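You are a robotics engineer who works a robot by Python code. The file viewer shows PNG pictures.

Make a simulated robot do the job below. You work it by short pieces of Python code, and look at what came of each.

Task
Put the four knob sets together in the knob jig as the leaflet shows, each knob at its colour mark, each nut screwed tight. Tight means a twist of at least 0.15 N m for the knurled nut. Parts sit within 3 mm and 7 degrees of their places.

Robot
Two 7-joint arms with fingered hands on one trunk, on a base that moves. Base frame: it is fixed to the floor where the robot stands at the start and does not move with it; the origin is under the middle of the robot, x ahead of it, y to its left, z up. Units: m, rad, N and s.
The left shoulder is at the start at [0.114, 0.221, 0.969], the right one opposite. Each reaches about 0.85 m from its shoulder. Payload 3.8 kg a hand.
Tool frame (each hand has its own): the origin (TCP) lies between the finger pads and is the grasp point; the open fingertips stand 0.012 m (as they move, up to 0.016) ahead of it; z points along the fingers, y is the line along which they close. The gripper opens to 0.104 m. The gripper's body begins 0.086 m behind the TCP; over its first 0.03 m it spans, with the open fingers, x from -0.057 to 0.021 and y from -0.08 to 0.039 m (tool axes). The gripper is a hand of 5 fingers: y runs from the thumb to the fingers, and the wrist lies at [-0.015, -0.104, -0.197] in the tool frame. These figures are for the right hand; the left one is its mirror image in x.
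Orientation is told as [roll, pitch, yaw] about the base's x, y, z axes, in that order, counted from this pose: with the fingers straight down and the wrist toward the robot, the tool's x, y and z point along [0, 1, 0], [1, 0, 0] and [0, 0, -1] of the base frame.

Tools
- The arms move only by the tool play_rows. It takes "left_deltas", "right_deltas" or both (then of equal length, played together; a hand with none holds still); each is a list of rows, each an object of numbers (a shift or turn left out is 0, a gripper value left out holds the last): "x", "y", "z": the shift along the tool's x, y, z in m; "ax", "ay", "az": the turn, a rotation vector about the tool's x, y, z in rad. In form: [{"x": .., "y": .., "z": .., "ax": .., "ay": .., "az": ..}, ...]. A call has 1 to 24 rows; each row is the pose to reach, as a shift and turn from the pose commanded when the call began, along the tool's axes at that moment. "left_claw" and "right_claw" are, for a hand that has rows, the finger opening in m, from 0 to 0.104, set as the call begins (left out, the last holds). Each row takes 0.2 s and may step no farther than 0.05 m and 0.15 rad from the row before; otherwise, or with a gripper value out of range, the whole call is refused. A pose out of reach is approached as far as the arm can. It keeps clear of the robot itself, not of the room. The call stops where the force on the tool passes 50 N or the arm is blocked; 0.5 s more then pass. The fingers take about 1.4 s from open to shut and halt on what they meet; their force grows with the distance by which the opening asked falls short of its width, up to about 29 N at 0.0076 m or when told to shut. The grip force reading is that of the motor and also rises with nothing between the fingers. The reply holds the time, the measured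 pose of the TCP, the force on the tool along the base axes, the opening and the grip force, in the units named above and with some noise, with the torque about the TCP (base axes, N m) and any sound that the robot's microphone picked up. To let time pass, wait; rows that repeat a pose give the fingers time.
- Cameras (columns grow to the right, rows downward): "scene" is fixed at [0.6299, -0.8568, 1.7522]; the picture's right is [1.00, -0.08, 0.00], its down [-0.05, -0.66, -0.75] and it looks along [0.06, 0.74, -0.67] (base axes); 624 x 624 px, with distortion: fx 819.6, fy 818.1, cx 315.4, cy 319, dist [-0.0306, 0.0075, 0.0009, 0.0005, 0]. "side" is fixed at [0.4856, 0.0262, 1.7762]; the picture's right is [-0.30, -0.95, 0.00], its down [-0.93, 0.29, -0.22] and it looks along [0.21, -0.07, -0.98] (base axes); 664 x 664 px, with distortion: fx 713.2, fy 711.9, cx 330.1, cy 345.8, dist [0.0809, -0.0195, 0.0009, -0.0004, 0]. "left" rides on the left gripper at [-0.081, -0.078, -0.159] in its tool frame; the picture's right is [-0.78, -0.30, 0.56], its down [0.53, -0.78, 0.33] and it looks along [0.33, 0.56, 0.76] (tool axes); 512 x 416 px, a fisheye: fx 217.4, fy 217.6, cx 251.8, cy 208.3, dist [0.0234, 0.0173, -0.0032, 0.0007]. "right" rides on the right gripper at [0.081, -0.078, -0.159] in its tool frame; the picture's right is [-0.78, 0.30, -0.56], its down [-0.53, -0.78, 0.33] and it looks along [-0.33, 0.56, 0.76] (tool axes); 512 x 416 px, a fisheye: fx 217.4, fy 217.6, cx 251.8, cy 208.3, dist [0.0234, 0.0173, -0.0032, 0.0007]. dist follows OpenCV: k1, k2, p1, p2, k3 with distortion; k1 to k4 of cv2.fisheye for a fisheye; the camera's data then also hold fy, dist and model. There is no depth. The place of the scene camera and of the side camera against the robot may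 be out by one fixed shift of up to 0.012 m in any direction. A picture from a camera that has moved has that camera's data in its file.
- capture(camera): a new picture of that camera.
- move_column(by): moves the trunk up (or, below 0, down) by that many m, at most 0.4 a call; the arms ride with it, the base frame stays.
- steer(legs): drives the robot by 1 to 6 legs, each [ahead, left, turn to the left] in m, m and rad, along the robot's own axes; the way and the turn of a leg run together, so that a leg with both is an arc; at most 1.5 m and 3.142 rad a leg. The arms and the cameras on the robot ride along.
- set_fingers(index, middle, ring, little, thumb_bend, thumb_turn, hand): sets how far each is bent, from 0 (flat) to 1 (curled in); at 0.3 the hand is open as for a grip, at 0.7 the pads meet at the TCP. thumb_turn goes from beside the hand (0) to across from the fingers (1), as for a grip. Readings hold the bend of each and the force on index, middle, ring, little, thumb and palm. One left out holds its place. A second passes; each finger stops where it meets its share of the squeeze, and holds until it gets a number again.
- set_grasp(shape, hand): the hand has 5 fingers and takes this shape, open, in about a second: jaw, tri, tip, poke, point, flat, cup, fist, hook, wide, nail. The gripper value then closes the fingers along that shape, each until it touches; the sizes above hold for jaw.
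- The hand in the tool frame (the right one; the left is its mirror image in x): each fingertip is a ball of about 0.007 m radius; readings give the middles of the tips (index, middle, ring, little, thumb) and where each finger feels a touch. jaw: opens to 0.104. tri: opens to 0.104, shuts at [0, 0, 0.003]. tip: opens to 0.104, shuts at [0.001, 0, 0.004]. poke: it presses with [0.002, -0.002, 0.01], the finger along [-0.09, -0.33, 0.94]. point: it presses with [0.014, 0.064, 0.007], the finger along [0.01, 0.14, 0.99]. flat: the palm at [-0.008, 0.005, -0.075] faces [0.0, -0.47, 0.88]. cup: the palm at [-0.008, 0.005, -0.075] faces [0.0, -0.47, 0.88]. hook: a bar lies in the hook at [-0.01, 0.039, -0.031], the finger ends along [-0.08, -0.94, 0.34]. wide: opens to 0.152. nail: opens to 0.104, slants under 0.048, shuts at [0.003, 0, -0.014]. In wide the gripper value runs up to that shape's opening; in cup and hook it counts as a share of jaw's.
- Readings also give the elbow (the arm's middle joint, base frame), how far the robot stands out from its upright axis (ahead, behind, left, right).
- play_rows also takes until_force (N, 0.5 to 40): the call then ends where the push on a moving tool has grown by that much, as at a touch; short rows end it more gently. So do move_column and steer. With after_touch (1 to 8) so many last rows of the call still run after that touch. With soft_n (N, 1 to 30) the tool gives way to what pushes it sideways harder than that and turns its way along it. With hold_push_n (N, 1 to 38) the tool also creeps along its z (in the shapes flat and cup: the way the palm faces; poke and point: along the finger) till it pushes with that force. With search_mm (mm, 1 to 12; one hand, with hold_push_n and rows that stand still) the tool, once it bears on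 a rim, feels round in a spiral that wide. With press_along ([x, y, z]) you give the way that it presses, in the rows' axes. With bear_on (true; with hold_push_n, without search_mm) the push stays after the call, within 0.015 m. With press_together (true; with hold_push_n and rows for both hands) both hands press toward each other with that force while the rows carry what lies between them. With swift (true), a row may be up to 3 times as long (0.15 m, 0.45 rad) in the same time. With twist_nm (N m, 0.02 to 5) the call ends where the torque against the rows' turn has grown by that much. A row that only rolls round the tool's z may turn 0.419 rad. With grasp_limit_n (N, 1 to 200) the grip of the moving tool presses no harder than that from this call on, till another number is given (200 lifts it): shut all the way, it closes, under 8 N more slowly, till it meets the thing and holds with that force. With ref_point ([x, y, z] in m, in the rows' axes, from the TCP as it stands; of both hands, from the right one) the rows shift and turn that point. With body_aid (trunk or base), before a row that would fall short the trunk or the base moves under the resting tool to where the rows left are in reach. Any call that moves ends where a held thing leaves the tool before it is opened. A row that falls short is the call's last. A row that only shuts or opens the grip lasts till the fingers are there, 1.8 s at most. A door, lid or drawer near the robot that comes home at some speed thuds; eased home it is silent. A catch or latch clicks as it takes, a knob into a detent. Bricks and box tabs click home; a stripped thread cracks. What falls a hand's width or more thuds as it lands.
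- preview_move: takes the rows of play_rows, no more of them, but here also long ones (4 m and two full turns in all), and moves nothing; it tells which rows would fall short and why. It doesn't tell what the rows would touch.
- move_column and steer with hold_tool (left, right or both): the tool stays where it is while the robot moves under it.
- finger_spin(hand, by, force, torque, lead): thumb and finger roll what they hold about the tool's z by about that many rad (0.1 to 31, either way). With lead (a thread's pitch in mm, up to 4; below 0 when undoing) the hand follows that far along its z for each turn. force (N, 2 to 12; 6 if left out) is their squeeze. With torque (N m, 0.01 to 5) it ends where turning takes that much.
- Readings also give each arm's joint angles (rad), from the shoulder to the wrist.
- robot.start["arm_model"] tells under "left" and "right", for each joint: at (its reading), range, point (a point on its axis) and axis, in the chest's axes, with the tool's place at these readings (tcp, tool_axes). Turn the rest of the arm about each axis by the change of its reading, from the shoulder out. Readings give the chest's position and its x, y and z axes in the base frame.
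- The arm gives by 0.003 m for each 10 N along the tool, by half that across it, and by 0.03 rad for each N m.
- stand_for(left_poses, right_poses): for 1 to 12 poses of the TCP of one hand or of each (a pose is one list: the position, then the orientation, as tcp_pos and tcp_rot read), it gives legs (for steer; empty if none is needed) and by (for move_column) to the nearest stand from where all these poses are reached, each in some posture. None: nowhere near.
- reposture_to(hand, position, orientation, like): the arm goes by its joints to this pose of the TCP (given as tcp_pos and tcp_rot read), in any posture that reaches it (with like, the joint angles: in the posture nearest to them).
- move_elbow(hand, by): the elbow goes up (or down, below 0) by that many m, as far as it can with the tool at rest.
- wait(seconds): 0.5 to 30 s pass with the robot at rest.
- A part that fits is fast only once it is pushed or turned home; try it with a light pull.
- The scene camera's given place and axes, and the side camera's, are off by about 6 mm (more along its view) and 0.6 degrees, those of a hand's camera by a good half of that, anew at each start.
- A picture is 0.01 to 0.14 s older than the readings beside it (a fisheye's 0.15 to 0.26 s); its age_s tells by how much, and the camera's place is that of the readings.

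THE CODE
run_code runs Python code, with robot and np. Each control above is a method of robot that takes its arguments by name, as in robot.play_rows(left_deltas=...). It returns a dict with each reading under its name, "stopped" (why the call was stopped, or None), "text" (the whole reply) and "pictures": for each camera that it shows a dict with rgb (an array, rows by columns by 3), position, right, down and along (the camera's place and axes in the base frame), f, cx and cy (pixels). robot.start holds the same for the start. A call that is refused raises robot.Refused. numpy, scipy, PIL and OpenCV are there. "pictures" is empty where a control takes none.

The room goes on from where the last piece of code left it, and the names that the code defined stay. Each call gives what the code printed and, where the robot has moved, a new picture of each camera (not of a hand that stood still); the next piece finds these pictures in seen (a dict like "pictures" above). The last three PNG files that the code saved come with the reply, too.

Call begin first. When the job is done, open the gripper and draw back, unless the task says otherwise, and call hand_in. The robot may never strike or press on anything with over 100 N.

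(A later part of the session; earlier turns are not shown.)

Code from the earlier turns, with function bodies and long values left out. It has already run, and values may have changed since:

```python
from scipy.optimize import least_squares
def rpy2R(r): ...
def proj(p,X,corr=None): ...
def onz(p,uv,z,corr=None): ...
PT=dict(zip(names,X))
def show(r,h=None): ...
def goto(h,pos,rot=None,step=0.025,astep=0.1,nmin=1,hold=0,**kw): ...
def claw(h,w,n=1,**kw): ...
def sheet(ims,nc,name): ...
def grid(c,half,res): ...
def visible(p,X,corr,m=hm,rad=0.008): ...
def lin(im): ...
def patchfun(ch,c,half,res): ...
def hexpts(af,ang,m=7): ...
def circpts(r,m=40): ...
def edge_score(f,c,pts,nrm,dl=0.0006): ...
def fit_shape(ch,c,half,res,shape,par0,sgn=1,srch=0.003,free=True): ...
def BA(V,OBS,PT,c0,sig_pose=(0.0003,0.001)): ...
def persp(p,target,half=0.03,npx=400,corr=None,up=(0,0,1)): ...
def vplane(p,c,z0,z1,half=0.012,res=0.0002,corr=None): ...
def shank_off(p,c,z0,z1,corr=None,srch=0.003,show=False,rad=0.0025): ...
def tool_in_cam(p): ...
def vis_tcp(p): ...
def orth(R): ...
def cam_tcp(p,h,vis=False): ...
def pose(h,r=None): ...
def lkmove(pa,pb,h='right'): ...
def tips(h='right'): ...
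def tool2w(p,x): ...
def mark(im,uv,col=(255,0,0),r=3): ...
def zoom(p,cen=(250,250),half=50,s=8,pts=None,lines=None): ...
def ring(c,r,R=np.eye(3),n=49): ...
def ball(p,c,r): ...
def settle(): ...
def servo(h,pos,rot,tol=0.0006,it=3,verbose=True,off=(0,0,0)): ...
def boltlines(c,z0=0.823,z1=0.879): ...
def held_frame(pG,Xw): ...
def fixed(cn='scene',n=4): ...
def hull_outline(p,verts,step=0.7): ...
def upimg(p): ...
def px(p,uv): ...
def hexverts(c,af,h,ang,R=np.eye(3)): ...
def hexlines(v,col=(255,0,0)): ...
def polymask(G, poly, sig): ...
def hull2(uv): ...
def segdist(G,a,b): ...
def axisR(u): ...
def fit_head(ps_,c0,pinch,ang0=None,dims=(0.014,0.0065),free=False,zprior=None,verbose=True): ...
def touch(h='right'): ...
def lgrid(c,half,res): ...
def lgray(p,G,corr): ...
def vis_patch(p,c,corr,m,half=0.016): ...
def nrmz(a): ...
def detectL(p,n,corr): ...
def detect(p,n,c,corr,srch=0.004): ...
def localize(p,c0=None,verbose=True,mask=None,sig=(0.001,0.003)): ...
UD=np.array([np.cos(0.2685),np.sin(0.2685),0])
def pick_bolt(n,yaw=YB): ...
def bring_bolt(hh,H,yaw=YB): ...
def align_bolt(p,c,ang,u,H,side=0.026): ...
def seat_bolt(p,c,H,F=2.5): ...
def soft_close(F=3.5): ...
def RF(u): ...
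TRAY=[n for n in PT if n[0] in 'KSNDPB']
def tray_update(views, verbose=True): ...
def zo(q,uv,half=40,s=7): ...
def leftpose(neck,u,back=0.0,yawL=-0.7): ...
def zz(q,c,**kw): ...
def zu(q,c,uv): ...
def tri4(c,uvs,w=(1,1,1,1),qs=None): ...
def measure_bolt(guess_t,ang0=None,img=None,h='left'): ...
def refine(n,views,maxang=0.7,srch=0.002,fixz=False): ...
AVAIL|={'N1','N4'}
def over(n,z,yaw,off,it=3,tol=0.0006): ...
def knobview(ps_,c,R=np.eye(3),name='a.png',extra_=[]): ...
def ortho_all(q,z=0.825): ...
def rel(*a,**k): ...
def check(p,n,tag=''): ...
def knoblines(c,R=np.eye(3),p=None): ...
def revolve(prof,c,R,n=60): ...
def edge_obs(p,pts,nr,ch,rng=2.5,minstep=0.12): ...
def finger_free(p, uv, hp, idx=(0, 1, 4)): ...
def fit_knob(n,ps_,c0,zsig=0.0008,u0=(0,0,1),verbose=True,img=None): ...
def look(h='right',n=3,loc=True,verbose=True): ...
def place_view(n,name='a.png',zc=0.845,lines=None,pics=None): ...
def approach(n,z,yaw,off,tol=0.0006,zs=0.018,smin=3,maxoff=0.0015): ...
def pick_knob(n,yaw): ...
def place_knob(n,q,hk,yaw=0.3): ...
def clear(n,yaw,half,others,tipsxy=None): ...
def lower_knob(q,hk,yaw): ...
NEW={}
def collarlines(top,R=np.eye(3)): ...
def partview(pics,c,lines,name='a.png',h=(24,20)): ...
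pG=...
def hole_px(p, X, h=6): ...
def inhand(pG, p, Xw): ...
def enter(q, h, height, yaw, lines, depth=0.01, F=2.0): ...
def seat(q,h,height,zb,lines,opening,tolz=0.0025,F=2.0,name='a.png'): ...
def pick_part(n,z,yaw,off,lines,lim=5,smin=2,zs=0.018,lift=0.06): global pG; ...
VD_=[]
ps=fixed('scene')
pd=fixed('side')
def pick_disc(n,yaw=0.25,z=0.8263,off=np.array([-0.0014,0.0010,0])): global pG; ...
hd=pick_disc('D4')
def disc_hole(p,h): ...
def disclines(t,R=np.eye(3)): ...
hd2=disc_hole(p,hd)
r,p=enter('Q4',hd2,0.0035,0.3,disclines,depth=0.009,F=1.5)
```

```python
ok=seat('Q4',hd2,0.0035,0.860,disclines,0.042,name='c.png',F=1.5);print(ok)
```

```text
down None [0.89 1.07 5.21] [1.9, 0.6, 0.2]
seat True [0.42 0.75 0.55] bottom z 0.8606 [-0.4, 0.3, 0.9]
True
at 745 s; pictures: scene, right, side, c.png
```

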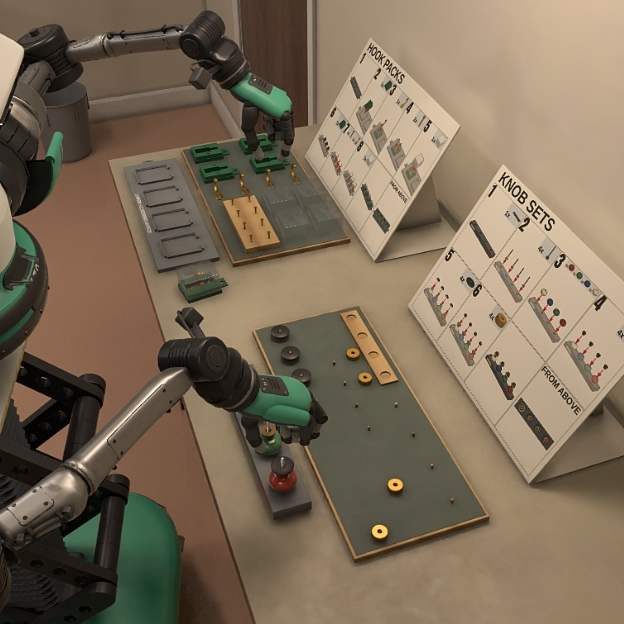

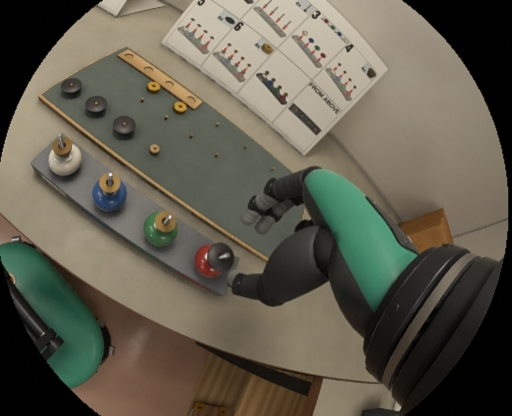

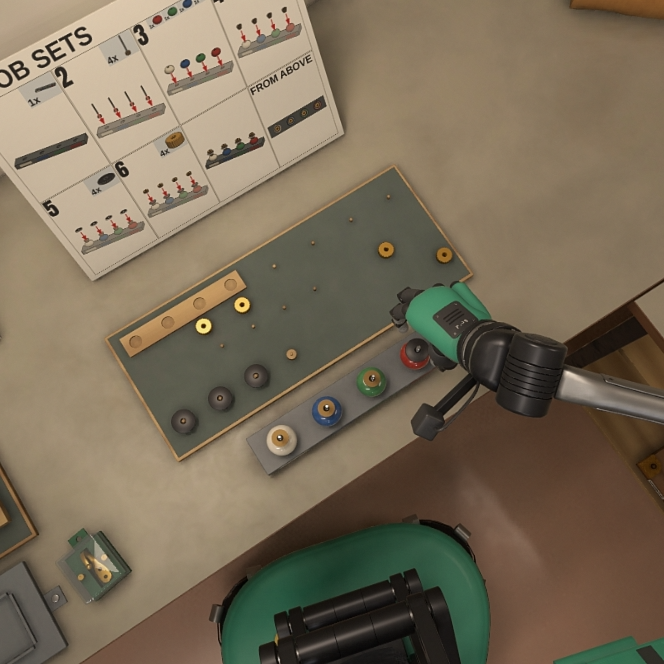

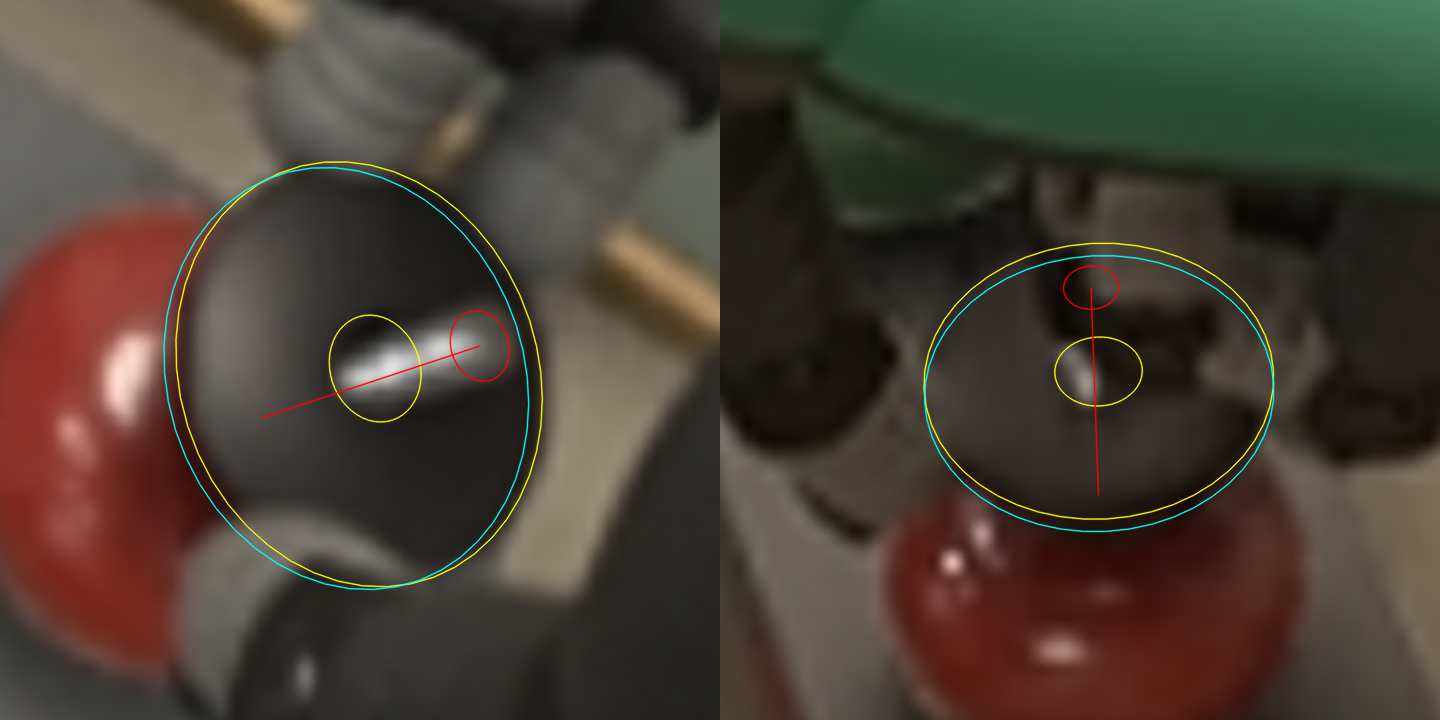

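```python
def do_disc(n,q,yaw=0.3):
    hd=pick_disc(n,off=np.array([-0.0015,0.0008,0]))
    if hd is None: return
    p=look(verbose=False);hd2=disc_hole(p,hd)
    if np.linalg.norm(hd2-hd)>0.0018: print('ABORT hole');return hd,hd2
    r,p=enter(q,hd2,0.0035,yaw,disclines,depth=0.009,F=1.5)
    if r['stopped']: return hd,hd2
    return seat(q,hd2,0.0035,0.8604,disclines,0.042,name='c.png',F=1.5)
res=do_disc('D3','Q3');print(res)
```

```text
above D3 seen off [-0.13 -0.04] [2.] score 6.3
  near D3 seen off [0.01 0.03] [1.8] score 5.9
 servo err [ 0.78  0.15 -0.06] [-3.6 -1.5  1.4]
 servo err [-0.51  0.24 -0.77] [-3.6 -0.9  1.3]
  at D3 seen off [-0.2  -0.18] [2.] score 6.4
0.0247 [2.5, 1.4, 0.1, 0.0, 3.8, 0.1] [0.0, -0.2, 1.0] right_touch: [[0.0066, 0.0133, 0.0045], [-0.0049, 0.0141, 0.0049], -, -, [0.0, -0.0156, 0.0044]]
ABORT lift
t=757.5 stopped=stopped in row 7 (right hand): the held thing left the tool; the commanded pose is now the measured one
 right pos [0.6759 0.0739 0.8352] rot [ 0.004 -0.001  0.247] F [2.4, 0.6, 0.9] M [0.05, -0.02, 0.02] w 0.0182 gf 3.8 ff [1.9, 0.9, 0.1, 0.0, 0.0, 0.0] q [ 1.43  0.48 -1.61  1.86 -2.48  1.24 -1.86]
None
at 758 s; pictures: scene, right, side
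```

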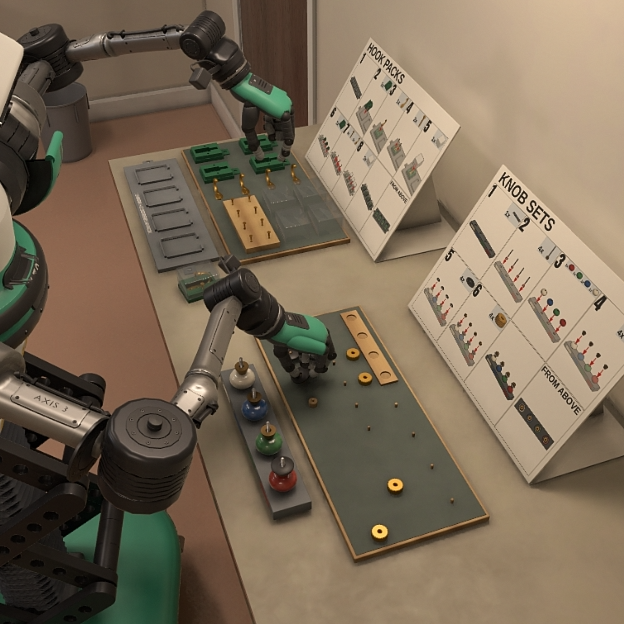

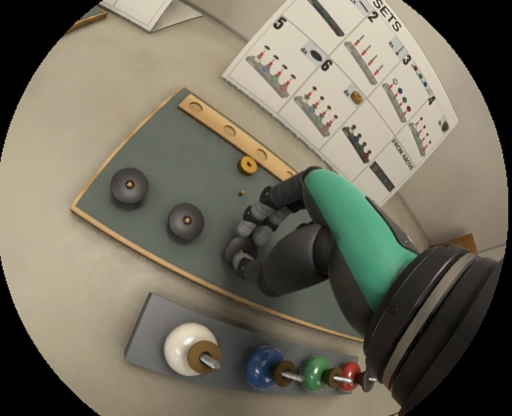

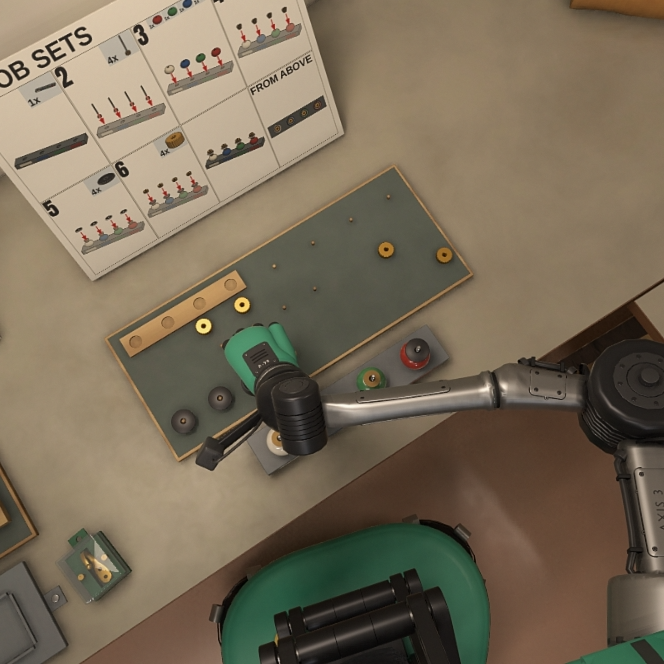

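```python
p=look(verbose=False);ps=fixed('scene');print(np.round(p['vt'][0],4),tips(),touch())
sheet([zoom(q,proj(q,PT['D3'],q['corr']),30,12,lines=disclines(PT['D3'])) for q in (p,ps)],2,'a.png')
```

```text
[0.6748 0.0735 0.8345] [[ 0.0074  0.0157  0.0038]
 [-0.009   0.0147  0.0033]
 [-0.0249 -0.005  -0.0611]
 [-0.0378 -0.0068 -0.0671]
 [ 0.0007 -0.0123  0.0025]] right_touch: [[0.0051, 0.0096, 0.005], [-0.0043, 0.0113, 0.0048], -, -, -]
at 758 s; pictures: a.png
```

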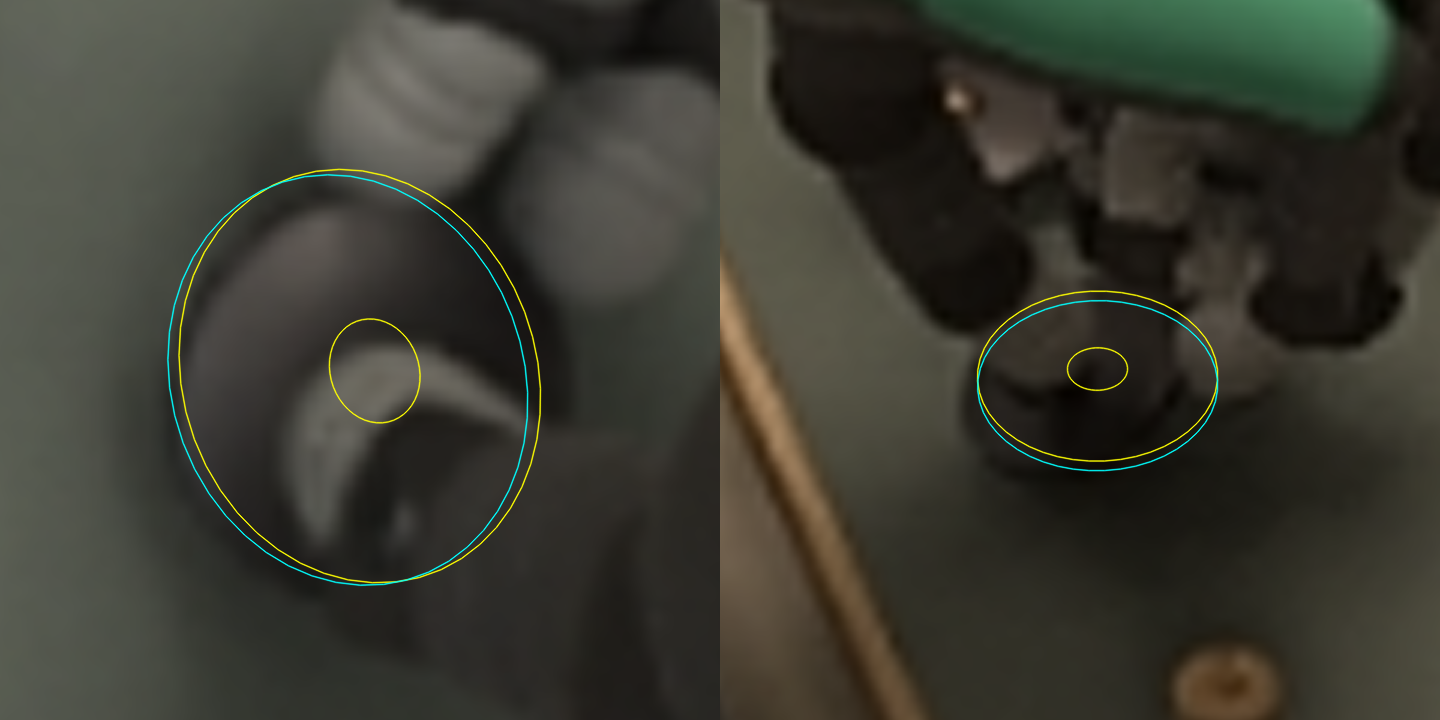

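```python
r=claw('right',0.042,n=4);show(r,'right')
r=rel('right',[0,0,0.012],n=4);settle()
p=look(verbose=False);ps=fixed('scene');print(np.round(p['vt'][0],4))
check(p,'D3');check(p,'D2');check(p,'D1');check(p,'N1')
sheet([zoom(q,proj(q,PT['D3'],q['corr']),30,12,lines=disclines(PT['D3'])) for q in (p,ps)],2,'a.png')
```

```text
t=759.7 stopped=None
 right pos [0.6749 0.0722 0.8354] rot [0.004 0.001 0.247] F [0.5, -0.8, 0.3] M [-0.02, 0.03, 0.0] w 0.0425 gf 0.0 ff [0.1, 0.0, 0.0, 0.0, 0.1, 0.0] q [ 1.43  0.48 -1.61  1.86 -2.48  1.24 -1.86]
[0.6741 0.0723 0.8465]
   D3 seen off [-2.45 -2.55] [1.6] score 4.1
   D2 seen off [-1.5 -0.9] [1.8] score 8.7
   D1 seen off [-1.49 -0.91] [1.8] score 8.4
   N1 seen off [-1.49 -0.58] [10.8] score 5.6
at 761 s; pictures: scene, right, side, a.png
```

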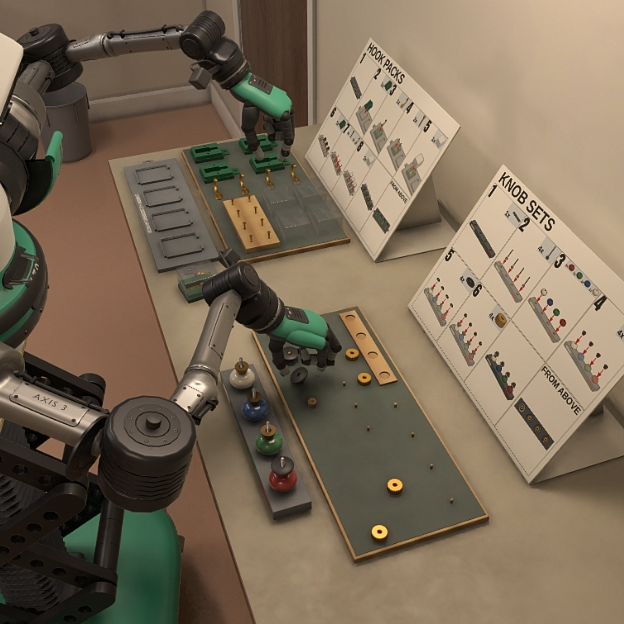

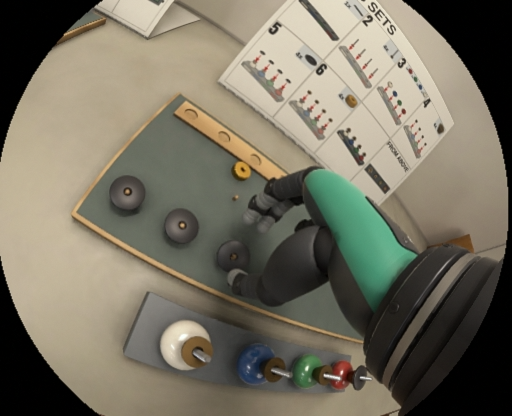

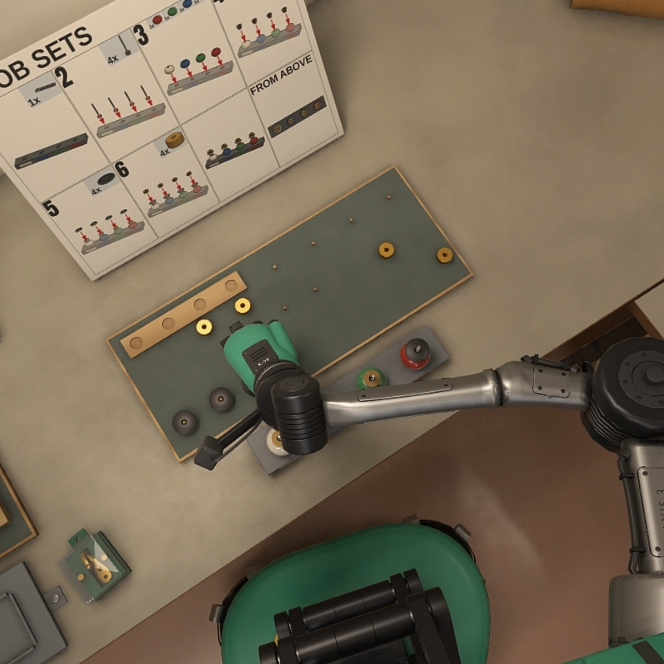

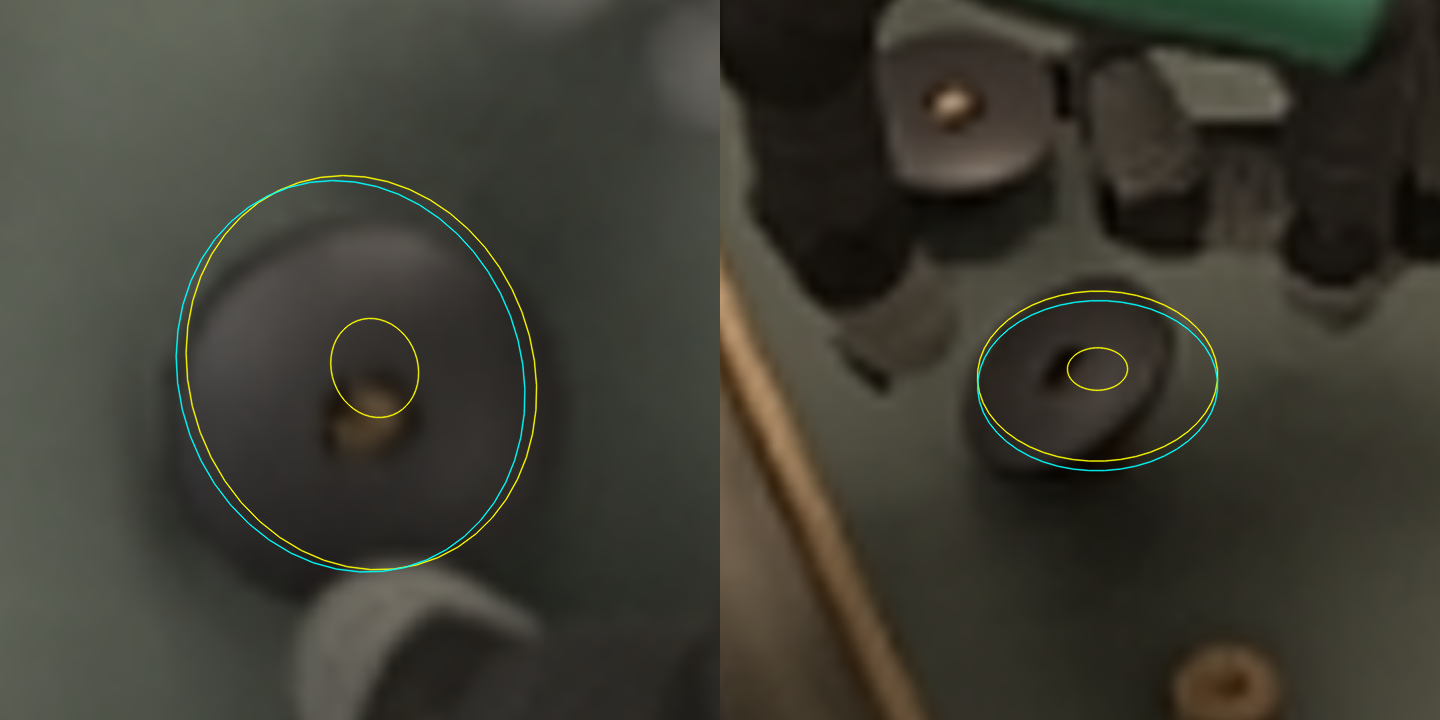

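```python
rel('right',[0,0,0.025],n=3)
VT=[]
for pos,yw in [((0.70,0.05,0.872),0.2),((0.76,-0.01,0.865),0.1),((0.72,-0.03,0.865),0.1),((0.80,-0.12,0.87),0.1)]:
    goto('right',pos,[0,0,yw],step=0.03);settle();VT.append(look(verbose=False))
goto('right',(0.80,-0.33,0.93),[0,0,0.1],step=0.035);settle();VT.append(look(verbose=False))
ps=fixed('scene');pd=fixed('side')
for n in sorted(AVAIL): refine(n,VT+[ps,pd],maxang=0.9,srch=0.003)
sheet([zoom(q,proj(q,PT['D3'],q['corr']),*((30,8) if q['cam']=='right' else (20,12)),lines=disclines(PT['D3'])) for q in VT[:3]+[ps,pd]],3,'a.png')
```

```text
D1 2 mean [-1.72 -1.25  0.  ] sd [0.13 0.22] tri [-1.68 -0.92 -0.45] [1.9]
D2 5 mean [-1.62 -1.    0.  ] sd [0.11 0.26] tri [-1.59 -0.86 -0.37] [1.88]
N1 5 mean [-1.31 -0.53  0.  ] sd [0.12 0.13] tri [-1.25 -0.46 -0.15] [10.61]
N2 4 mean [-1.24 -0.68  0.  ] sd [0.12 0.03] tri [-1.15 -0.61 -0.2 ] [10.61]
N3 2 mean [-0.44 -0.2   0.  ] sd [0.33 0.22] tri [-0.63 -0.3   0.63] [10.57]
N4 3 mean [-0.01  0.14  0.  ] sd [0.41 0.36] tri [ 0.12 -0.09 -0.58] [10.56]
P0 6 mean [-1.41 -0.76  0.  ] sd [0.17 0.16] tri [-1.37 -0.71 -0.16] []
P1 3 mean [-1.17 -0.75 -0.  ] sd [0.13 0.23] tri [-1.   -0.76 -0.46] []
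P2 2 mean [-0.93 -0.57  0.  ] sd [0.   0.18] tri [-0.23 -0.61 -2.59] []
P3 3 mean [-0.96 -0.57  0.  ] sd [0.08 0.06] tri [-0.87 -0.54 -0.18] []
P4 2 mean [-0.62 -0.46  0.  ] sd [0.18 0.03] tri [-0.68 -0.5   0.11] []
P5 2 mean [-0.55  0.07  0.  ] sd [0.05 0.44] tri [-1.31  0.01  1.6 ] []
at 771 s; pictures: scene, right, side, a.png
```

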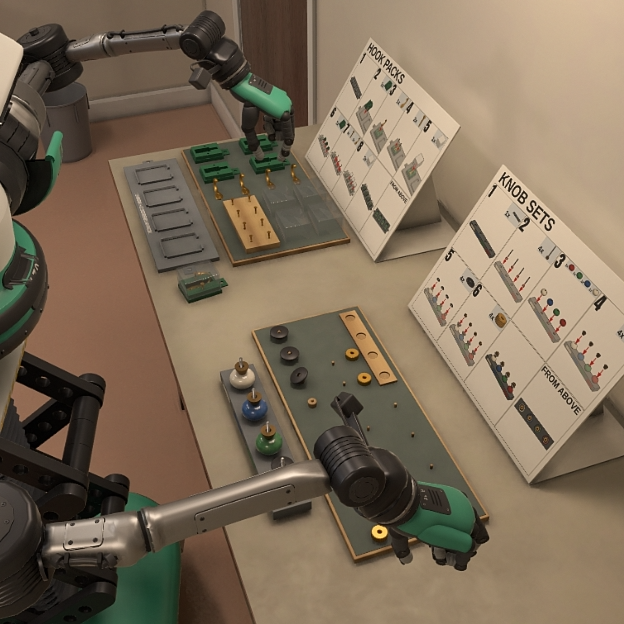

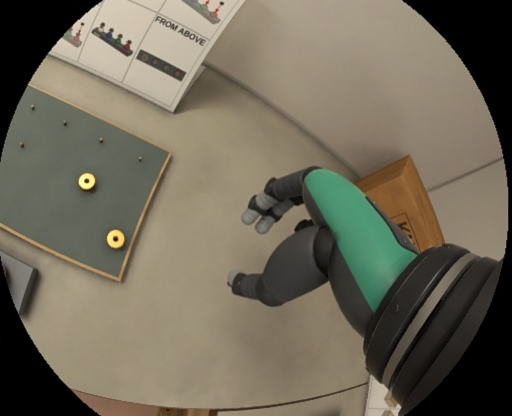

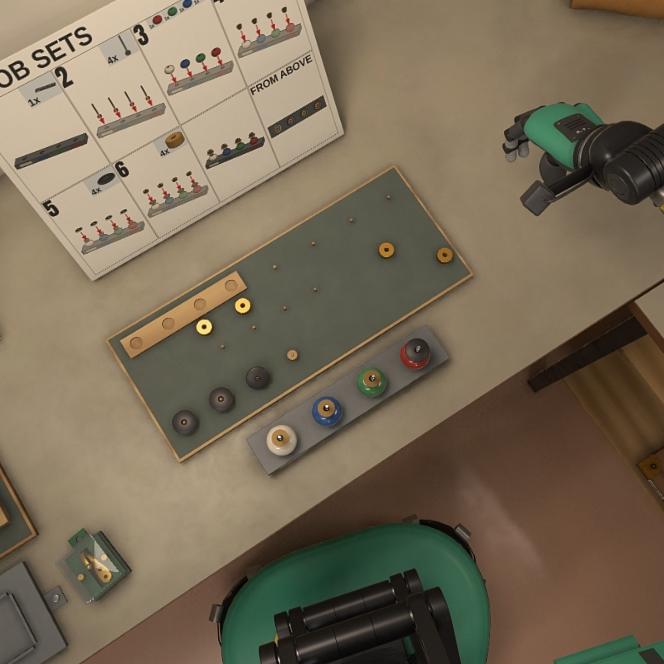

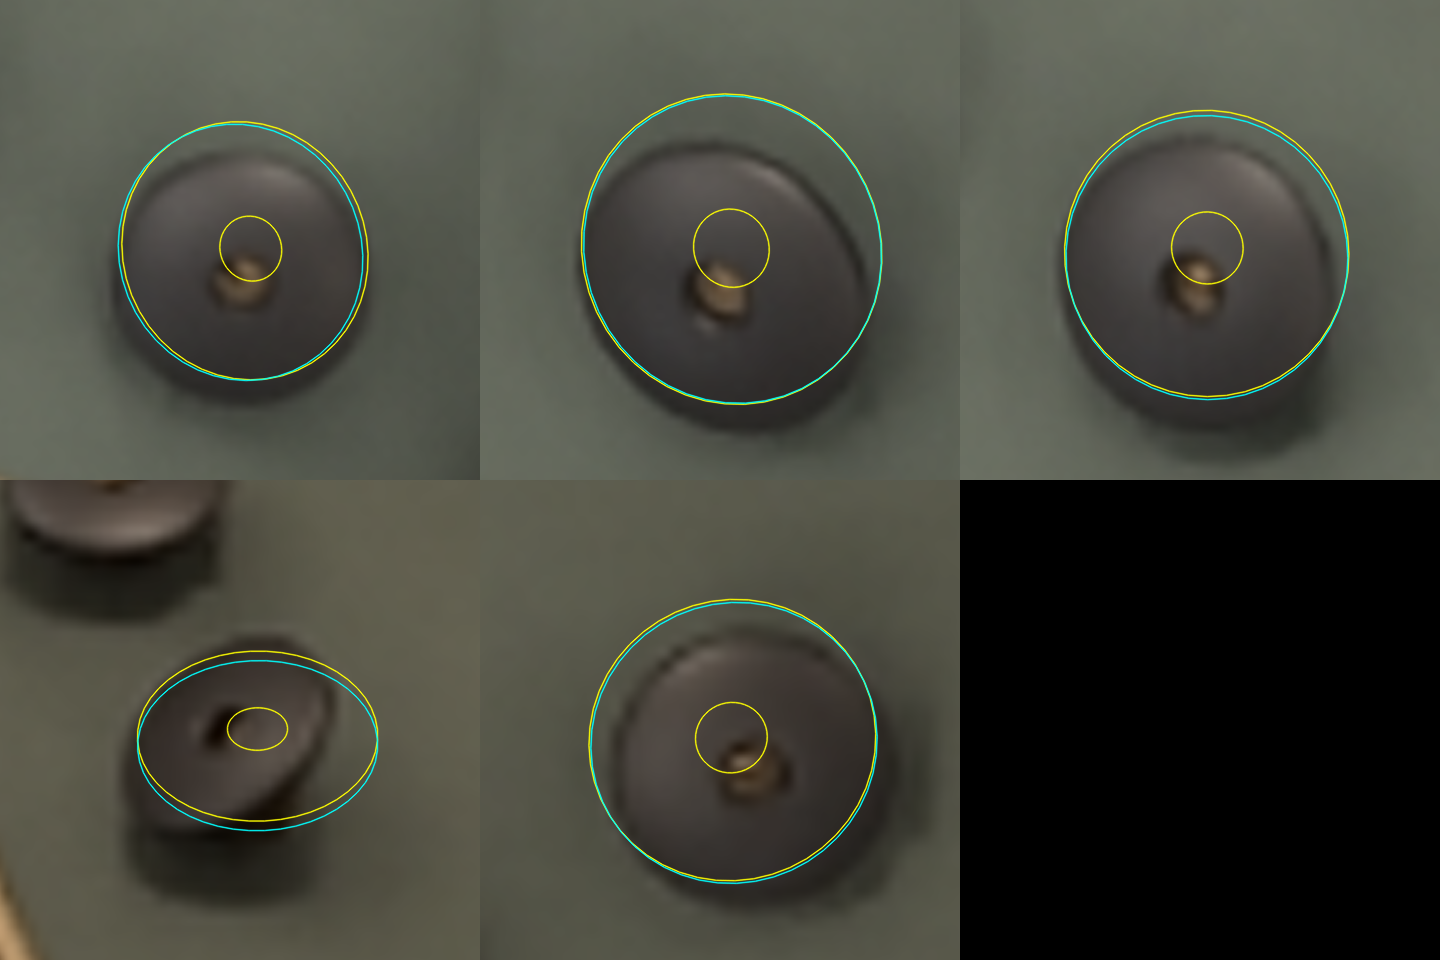

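```python
print(TRAY)
mv=tray_update(VT)
for n in ['P6','P7']:
    if n not in TRAY: PT[n]=mv(PT[n])
for v in VT: localize(v,verbose=False);v['vt']=cam_tcp(v,'right',True)
for n in sorted(AVAIL): refine(n,VT+[ps,pd],maxang=0.9,srch=0.002)
DPROF=[(0.016,-0.003),(0.016,-0.0012),(0.011,-0.0005),(0.004,0)]
def chD(v): 
    v=np.asarray(v,float);return (v[...,0]+v[...,2]-2*v[...,1])/(v.sum(-1)+20)*6+0*v[...,0]
def fit_disc(views,c0,u0,img='a.png',rng0=4):
    x=np.r_[c0,u0[:2]]
    def geo(x): 
        u=np.r_[x[3:5],np.sqrt(1-x[3]**2-x[4]**2)];return x[:3],axisR(u)
    for it in range(4):
        ob=[]
        for p in views:
            c,R=geo(x);V=revolve(DPROF,c,R);pts,nr=hull_outline(p,V)
            off,ok,w=edge_obs(p,pts,nr,chD,rng0 if it<2 else 1.5,minstep=0.08)
            uv=proj(p,V,p['corr']);idx=np.argmin(np.linalg.norm(uv[None]-pts[:,None],axis=2),1)
            ob.append((p,idx[ok],(pts+nr*off[:,None]-(pts-uv[idx]))[ok],nr[ok],(pts+nr*off[:,None])[ok]))
        def res(y):
            c,R=geo(y[:5]);V=revolve(DPROF,c,R)
            return np.concatenate([(((proj(p,V[i],p['corr'])-t)*n).sum(1)+y[5+k])/0.3 for k,(p,i,t,n,_) in enumerate(ob)]+[y[5:]/0.3])
        s=least_squares(res,np.r_[x,np.zeros(len(ob))],loss='soft_l1',x_scale=[1e-3]*3+[.05]*2+[1]*len(ob));x=s.x[:5]
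    c,R=geo(x);ims=[]
    for q,_,_,_,e_ in ob:
        h,sc_=(30,8) if q['cam']=='right' else (20,12);cen=proj(q,c,q['corr']);im=zoom(q,cen,h,sc_,lines=disclines(c,R))
        mark(im,(e_-[int(cen[0]-h),int(cen[1]-h)]+.5)*sc_-.5,(255,0,255),2);ims.append(im)
    sheet(ims,3,img);print('grow',np.round(s.x[5:],2),[len(o[1]) for o in ob])
    return c,R
cD,RD=fit_disc(VT[:3]+[ps,pd],PT['D3']-0.003*UD+[0,0,0.001] if len(UD)==3 else PT['D3']+np.r_[-0.003*UD,0.001],np.array([-0.48,-0.13,0.86]))
print('centre - peg top',np.round((cD-PT['D3'])*1e3,2),'normal',np.round(RD[:,2],3),'tilt',np.degrees(np.arccos(RD[2,2])),'dir',np.arctan2(-RD[1,2],-RD[0,2]))
st4=[(ring(np.r_[PT['D4'][:2],0.822],.007),(255,255,0)),(ring(np.r_[PT['D4'][:2],0.812],.007),(0,255,255)),(ring(PT['D4'],.002),(255,0,0))]
sheet([zoom(q,proj(q,PT['D4'],q['corr']),15,16,lines=st4) for q in VT[1:4]+[ps,pd]],3,'b.png')
```

```text
['B1', 'B2', 'B3', 'B4', 'Kw', 'Kr', 'Kg', 'Kb', 'S1', 'S2', 'S3', 'S4', 'N1', 'N2', 'N3', 'N4', 'D1', 'D2', 'D3', 'D4', 'P0', 'P1', 'P2', 'P3', 'P4', 'P5']
tray shift mm, mrad [-1.2909 -0.4856  3.3451] med 0.22121988936518733
D1 2 mean [ 0.07 -0.35  0.  ] sd [0.07 0.28] tri [ 0.13  0.18 -0.73] [1.9]
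D2 5 mean [-0.03 -0.03  0.  ] sd [0.06 0.16] tri [-0.   0.1 -0.3] [1.86]
N1 5 mean [0.33 0.06 0.  ] sd [0.1  0.18] tri [ 0.43  0.17 -0.24] [10.61]
N2 4 mean [ 0.18 -0.05  0.  ] sd [0.16 0.19] tri [ 0.3   0.06 -0.26] [10.6]
N3 2 mean [0.02 0.1  0.  ] sd [0.01 0.1 ] tri [-0.08  0.07  0.32] [10.58]
N4 3 mean [0.09 0.32 0.  ] sd [0.15 0.24] tri [ 0.2   0.14 -0.48] [10.59]
P0 6 mean [-0.01 -0.07  0.  ] sd [0.16 0.17] tri [-0.02 -0.05 -0.01] []
P1 3 mean [-0.03 -0.02 -0.  ] sd [0.14 0.1 ] tri [-0.02 -0.01 -0.06] []
P2 2 mean [0.09 0.02 0.  ] sd [0.12 0.01] tri [-0.1   0.03  0.69] []
P3 3 mean [-0.09 -0.33  0.  ] sd [0.18 0.13] tri [ 0.04 -0.25 -0.28] []
P4 2 mean [ 0.03 -0.38  0.  ] sd [0.11 0.08] tri [ 0.14 -0.32 -0.25] []
P5 2 mean [-0.11  0.01  0.  ] sd [0.21 0.29] tri [-0.53  0.    0.89] []
code113:13: RuntimeWarning: invalid value encountered in sqrt
  u=np.r_[x[3:5],np.sqrt(1-x[3]**2-x[4]**2)];return x[:3],axisR(u)
grow [-0.43 -0.55 -0.43 -0.48 -0.45] [72, 72, 72, 72, 72]
centre - peg top [-3.83 -0.62  1.88] normal [-0.528 -0.006  0.849] tilt 31.898155943714613 dir 0.011195465557732315
at 771 s; pictures: a.png, b.png
```

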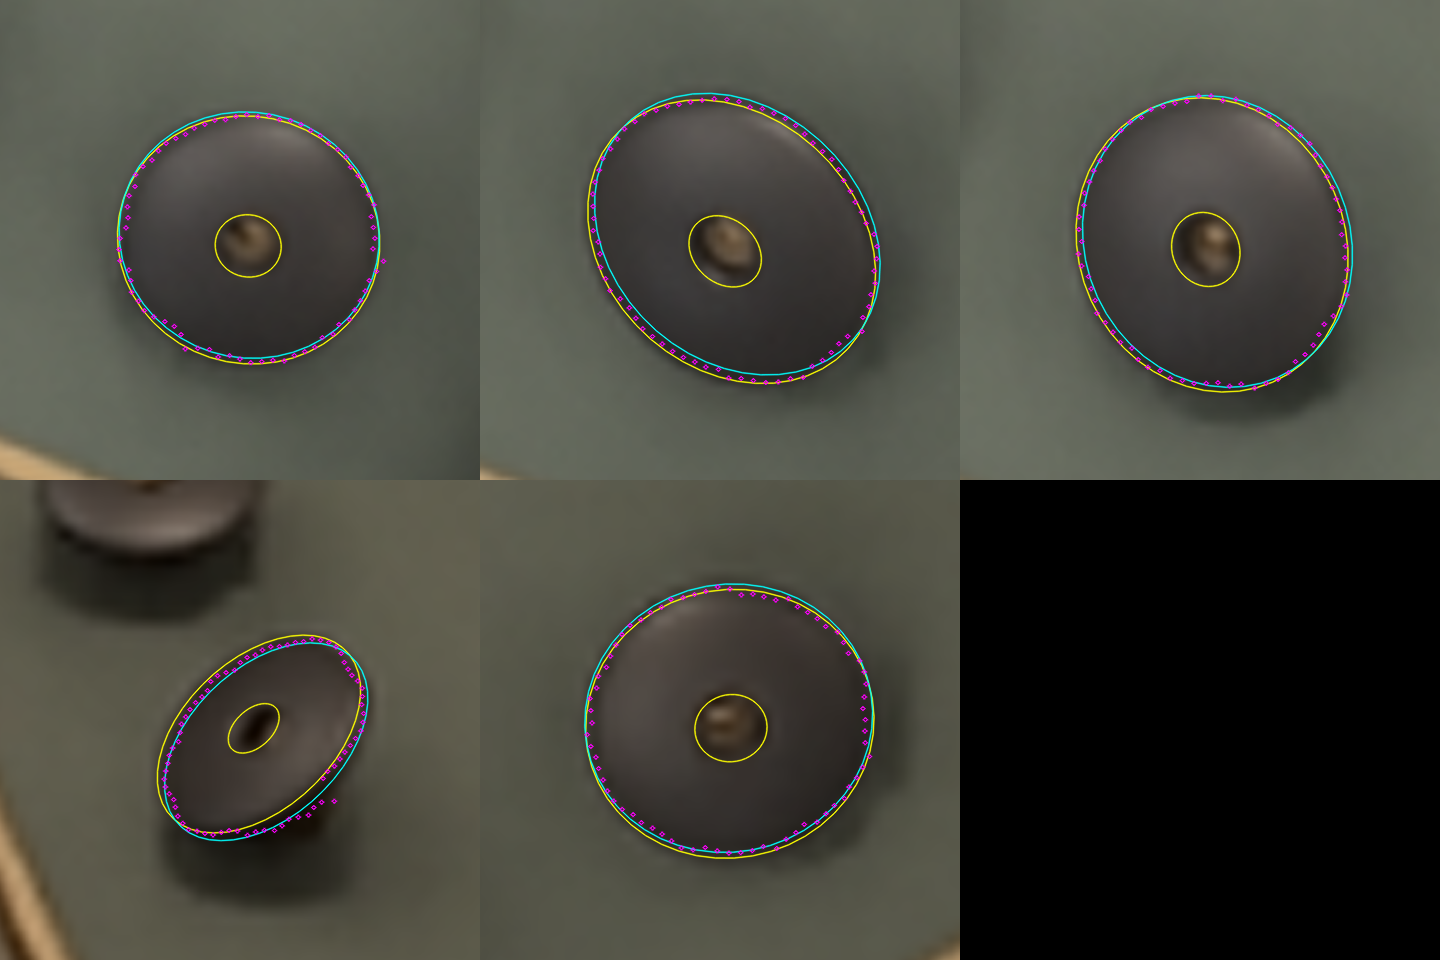

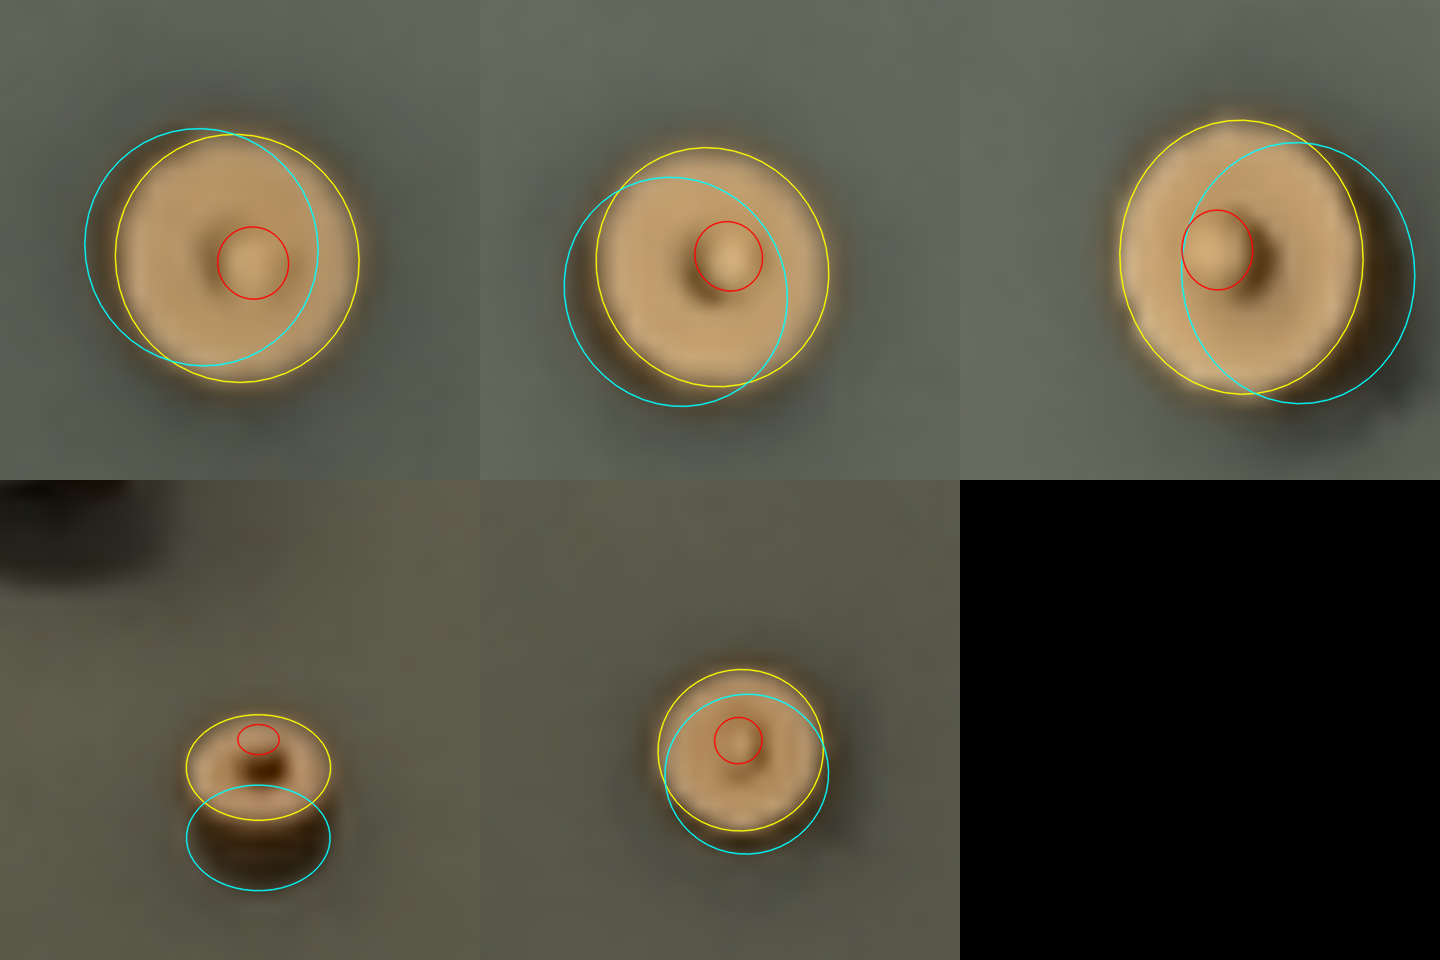

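```python
def fine(pos,yaw,off,tolxy=0.0006,tolz=0.0004,it=4):
    R=rpy2R([0,0,yaw])
    for k in range(it+1):
        p=look(verbose=False);e=np.array(pos)-tool2w(p,off);print('  fine',np.round(e*1e3,2))
        if (np.linalg.norm(e[:2])<tolxy and abs(e[2])<tolz) or k==it: return p
        rel('right',e*0.85,n=1,hold=1);settle()
def pick_disc(n,yaw=0.25,z=0.8255,off=np.array([-0.0015,0.0012,0])):
    global pG
    goto('right',np.r_[PT[n][:2],0.915],[0,0,yaw],step=0.03)
    p=approach(n,z+0.0006,yaw,off,smin=2,tol=0.001)
    if p is None: return None
    pG=fine(np.r_[PT[n][:2],z],yaw,off)
    r=claw('right',0.0,n=4,grasp_limit_n=6.5);print(r['right_width'],r['right_finger forces'],r['right_force'],touch(),tips()[[0,1,4]].tolist())
    r=rel('right',[0,0,0.012],n=4)
    if r['stopped']: print('ABORT lift');show(r,'right');return None
    r=rel('right',[0,0,0.07],n=7);r=settle();print(r['right_width'],r['right_finger forces'],touch())
    p=look(verbose=False);ps=fixed('scene');h=held_frame(pG,PT[n]);print('h0',np.round(h*1e3,2))
    sheet([zoom(q,proj(q,t,q['corr']),24,12,lines=disclines(t)) for q,t in [(pG,PT[n]),(p,tool2w(p,h)),(ps,tool2w(p,h))]],3,'b.png')
    return h
goto('right',(0.74,-0.05,0.925),[0,0,0.25],step=0.035)
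hd=pick_disc('D2')
if hd is not None:
    p=look(verbose=False);hd2=disc_hole(p,hd)
```

```text
above D2 seen off [ 0.18 -0.42] [1.7] score 5.2
  near D2 seen off [-0.1  -0.37] [2.] score 5.5
 servo err [ 0.27  0.13 -1.26] [-3.2  2.2 -0.5]
  at D2 seen off [ 0.1  -0.39] [1.9] score 5.3
  fine [ 0.26  0.13 -1.85]
  fine [ 0.02 -0.09 -0.31]
0.0265 [2.2, 3.2, 0.0, 0.0, 5.2, 0.0] [-0.5, -0.9, 0.1] right_touch: [[0.006, 0.0149, 0.0035], [-0.006, 0.014, 0.0036], -, -, [0.0007, -0.0149, 0.0025]] [[0.0092, 0.0186, 0.0045], [-0.0096, 0.0188, 0.0039], [-0.0005, -0.0213, 0.0032]]
0.0265 [2.5, 3.8, 0.0, 0.0, 5.9, 0.1] right_touch: [[0.0068, 0.0151, 0.0038], [-0.0069, 0.0137, 0.0028], -, -, [0.0002, -0.0143, 0.0032]]
h0 [-1.6   1.2  -0.09]
  hole in hand [-1.44  1.18 -0.09] contrast 73
at 787 s; pictures: scene, right, side, b.png
```

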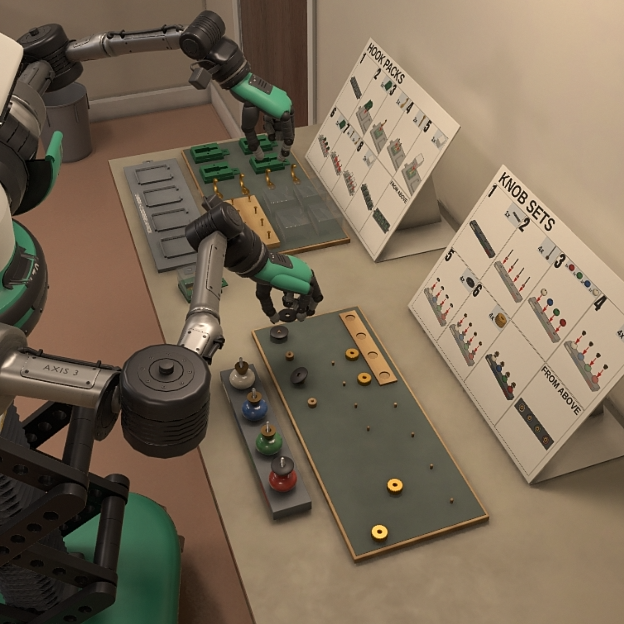

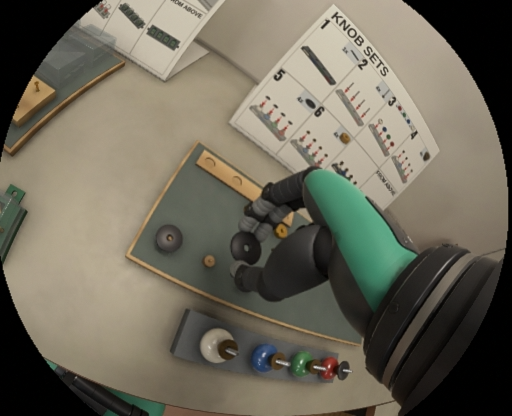

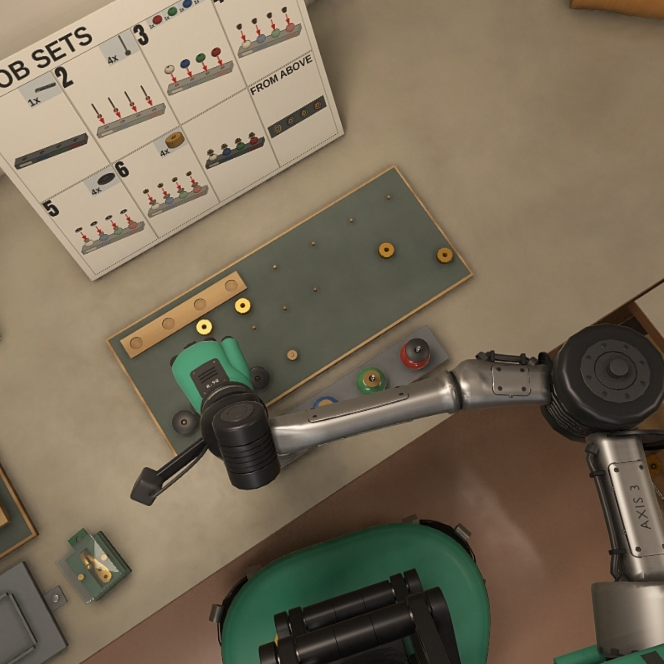

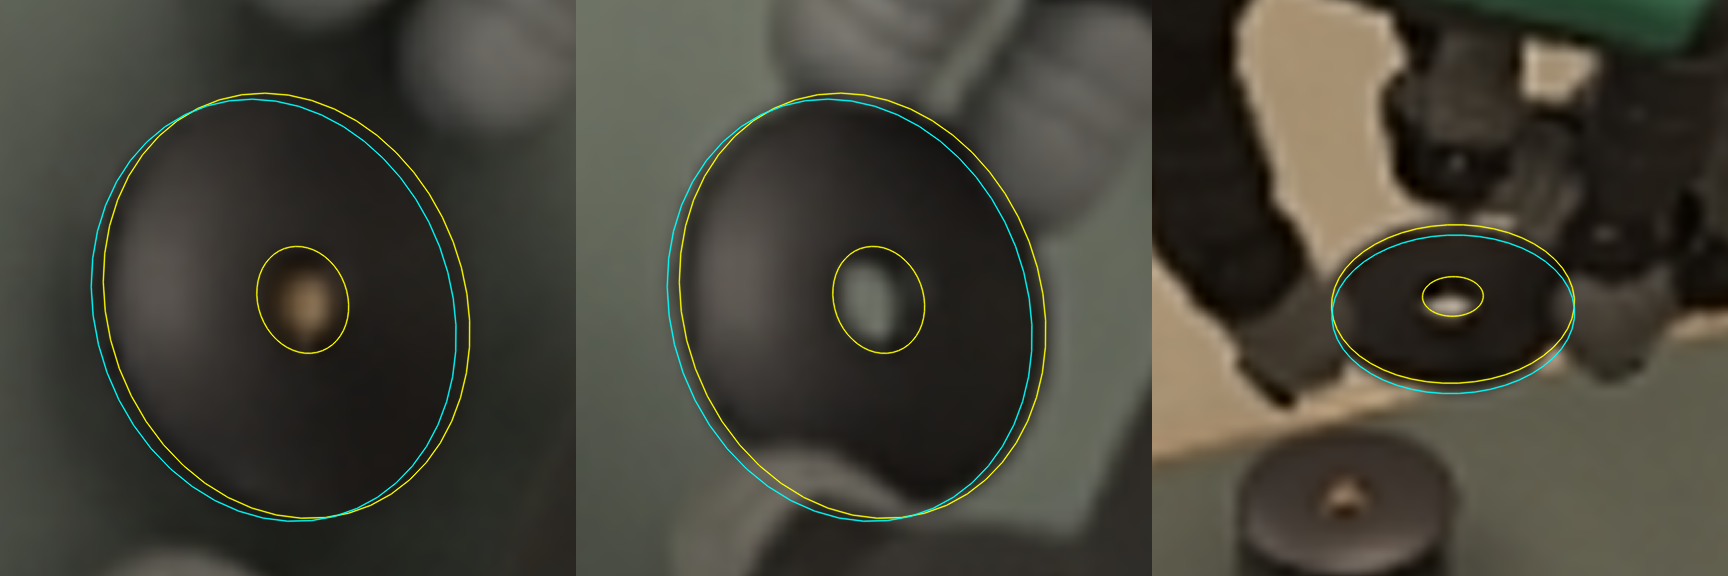

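```python
goto('right',[0.66,0.0,0.915],[0,0,0.3],step=0.025)
r,p=enter('Q3',hd2,0.0035,0.3,disclines,depth=0.009,F=1.5)
if not r['stopped']: print(seat('Q3',hd2,0.0035,0.8604,disclines,0.042,name='c.png',F=1.5))
```

```text
servo err [-0.36  0.36 -6.66] [-6.8  2.3 -1.4]
 servo err [0.48 0.46 0.29] [ 1.7  2.2 -1.3]
 servo err [0.43 0.36 0.1 ] [ 1.7  2.2 -1.4]
 servo err [-0.98 -0.74 -0.11] [ 1.8  2.4 -1.2]
entered? None [0.71 0.35] bottom z 0.8710 [-0.2, -0.1, -0.8]
down None [-0.27  0.61  6.  ] [-0.5, -0.9, -0.5]
seat True [ 0.08 -0.05  0.29] bottom z 0.8607 [-0.2, -0.4, 1.0]
True
at 807 s; pictures: scene, right, side, a.png, c.png
```

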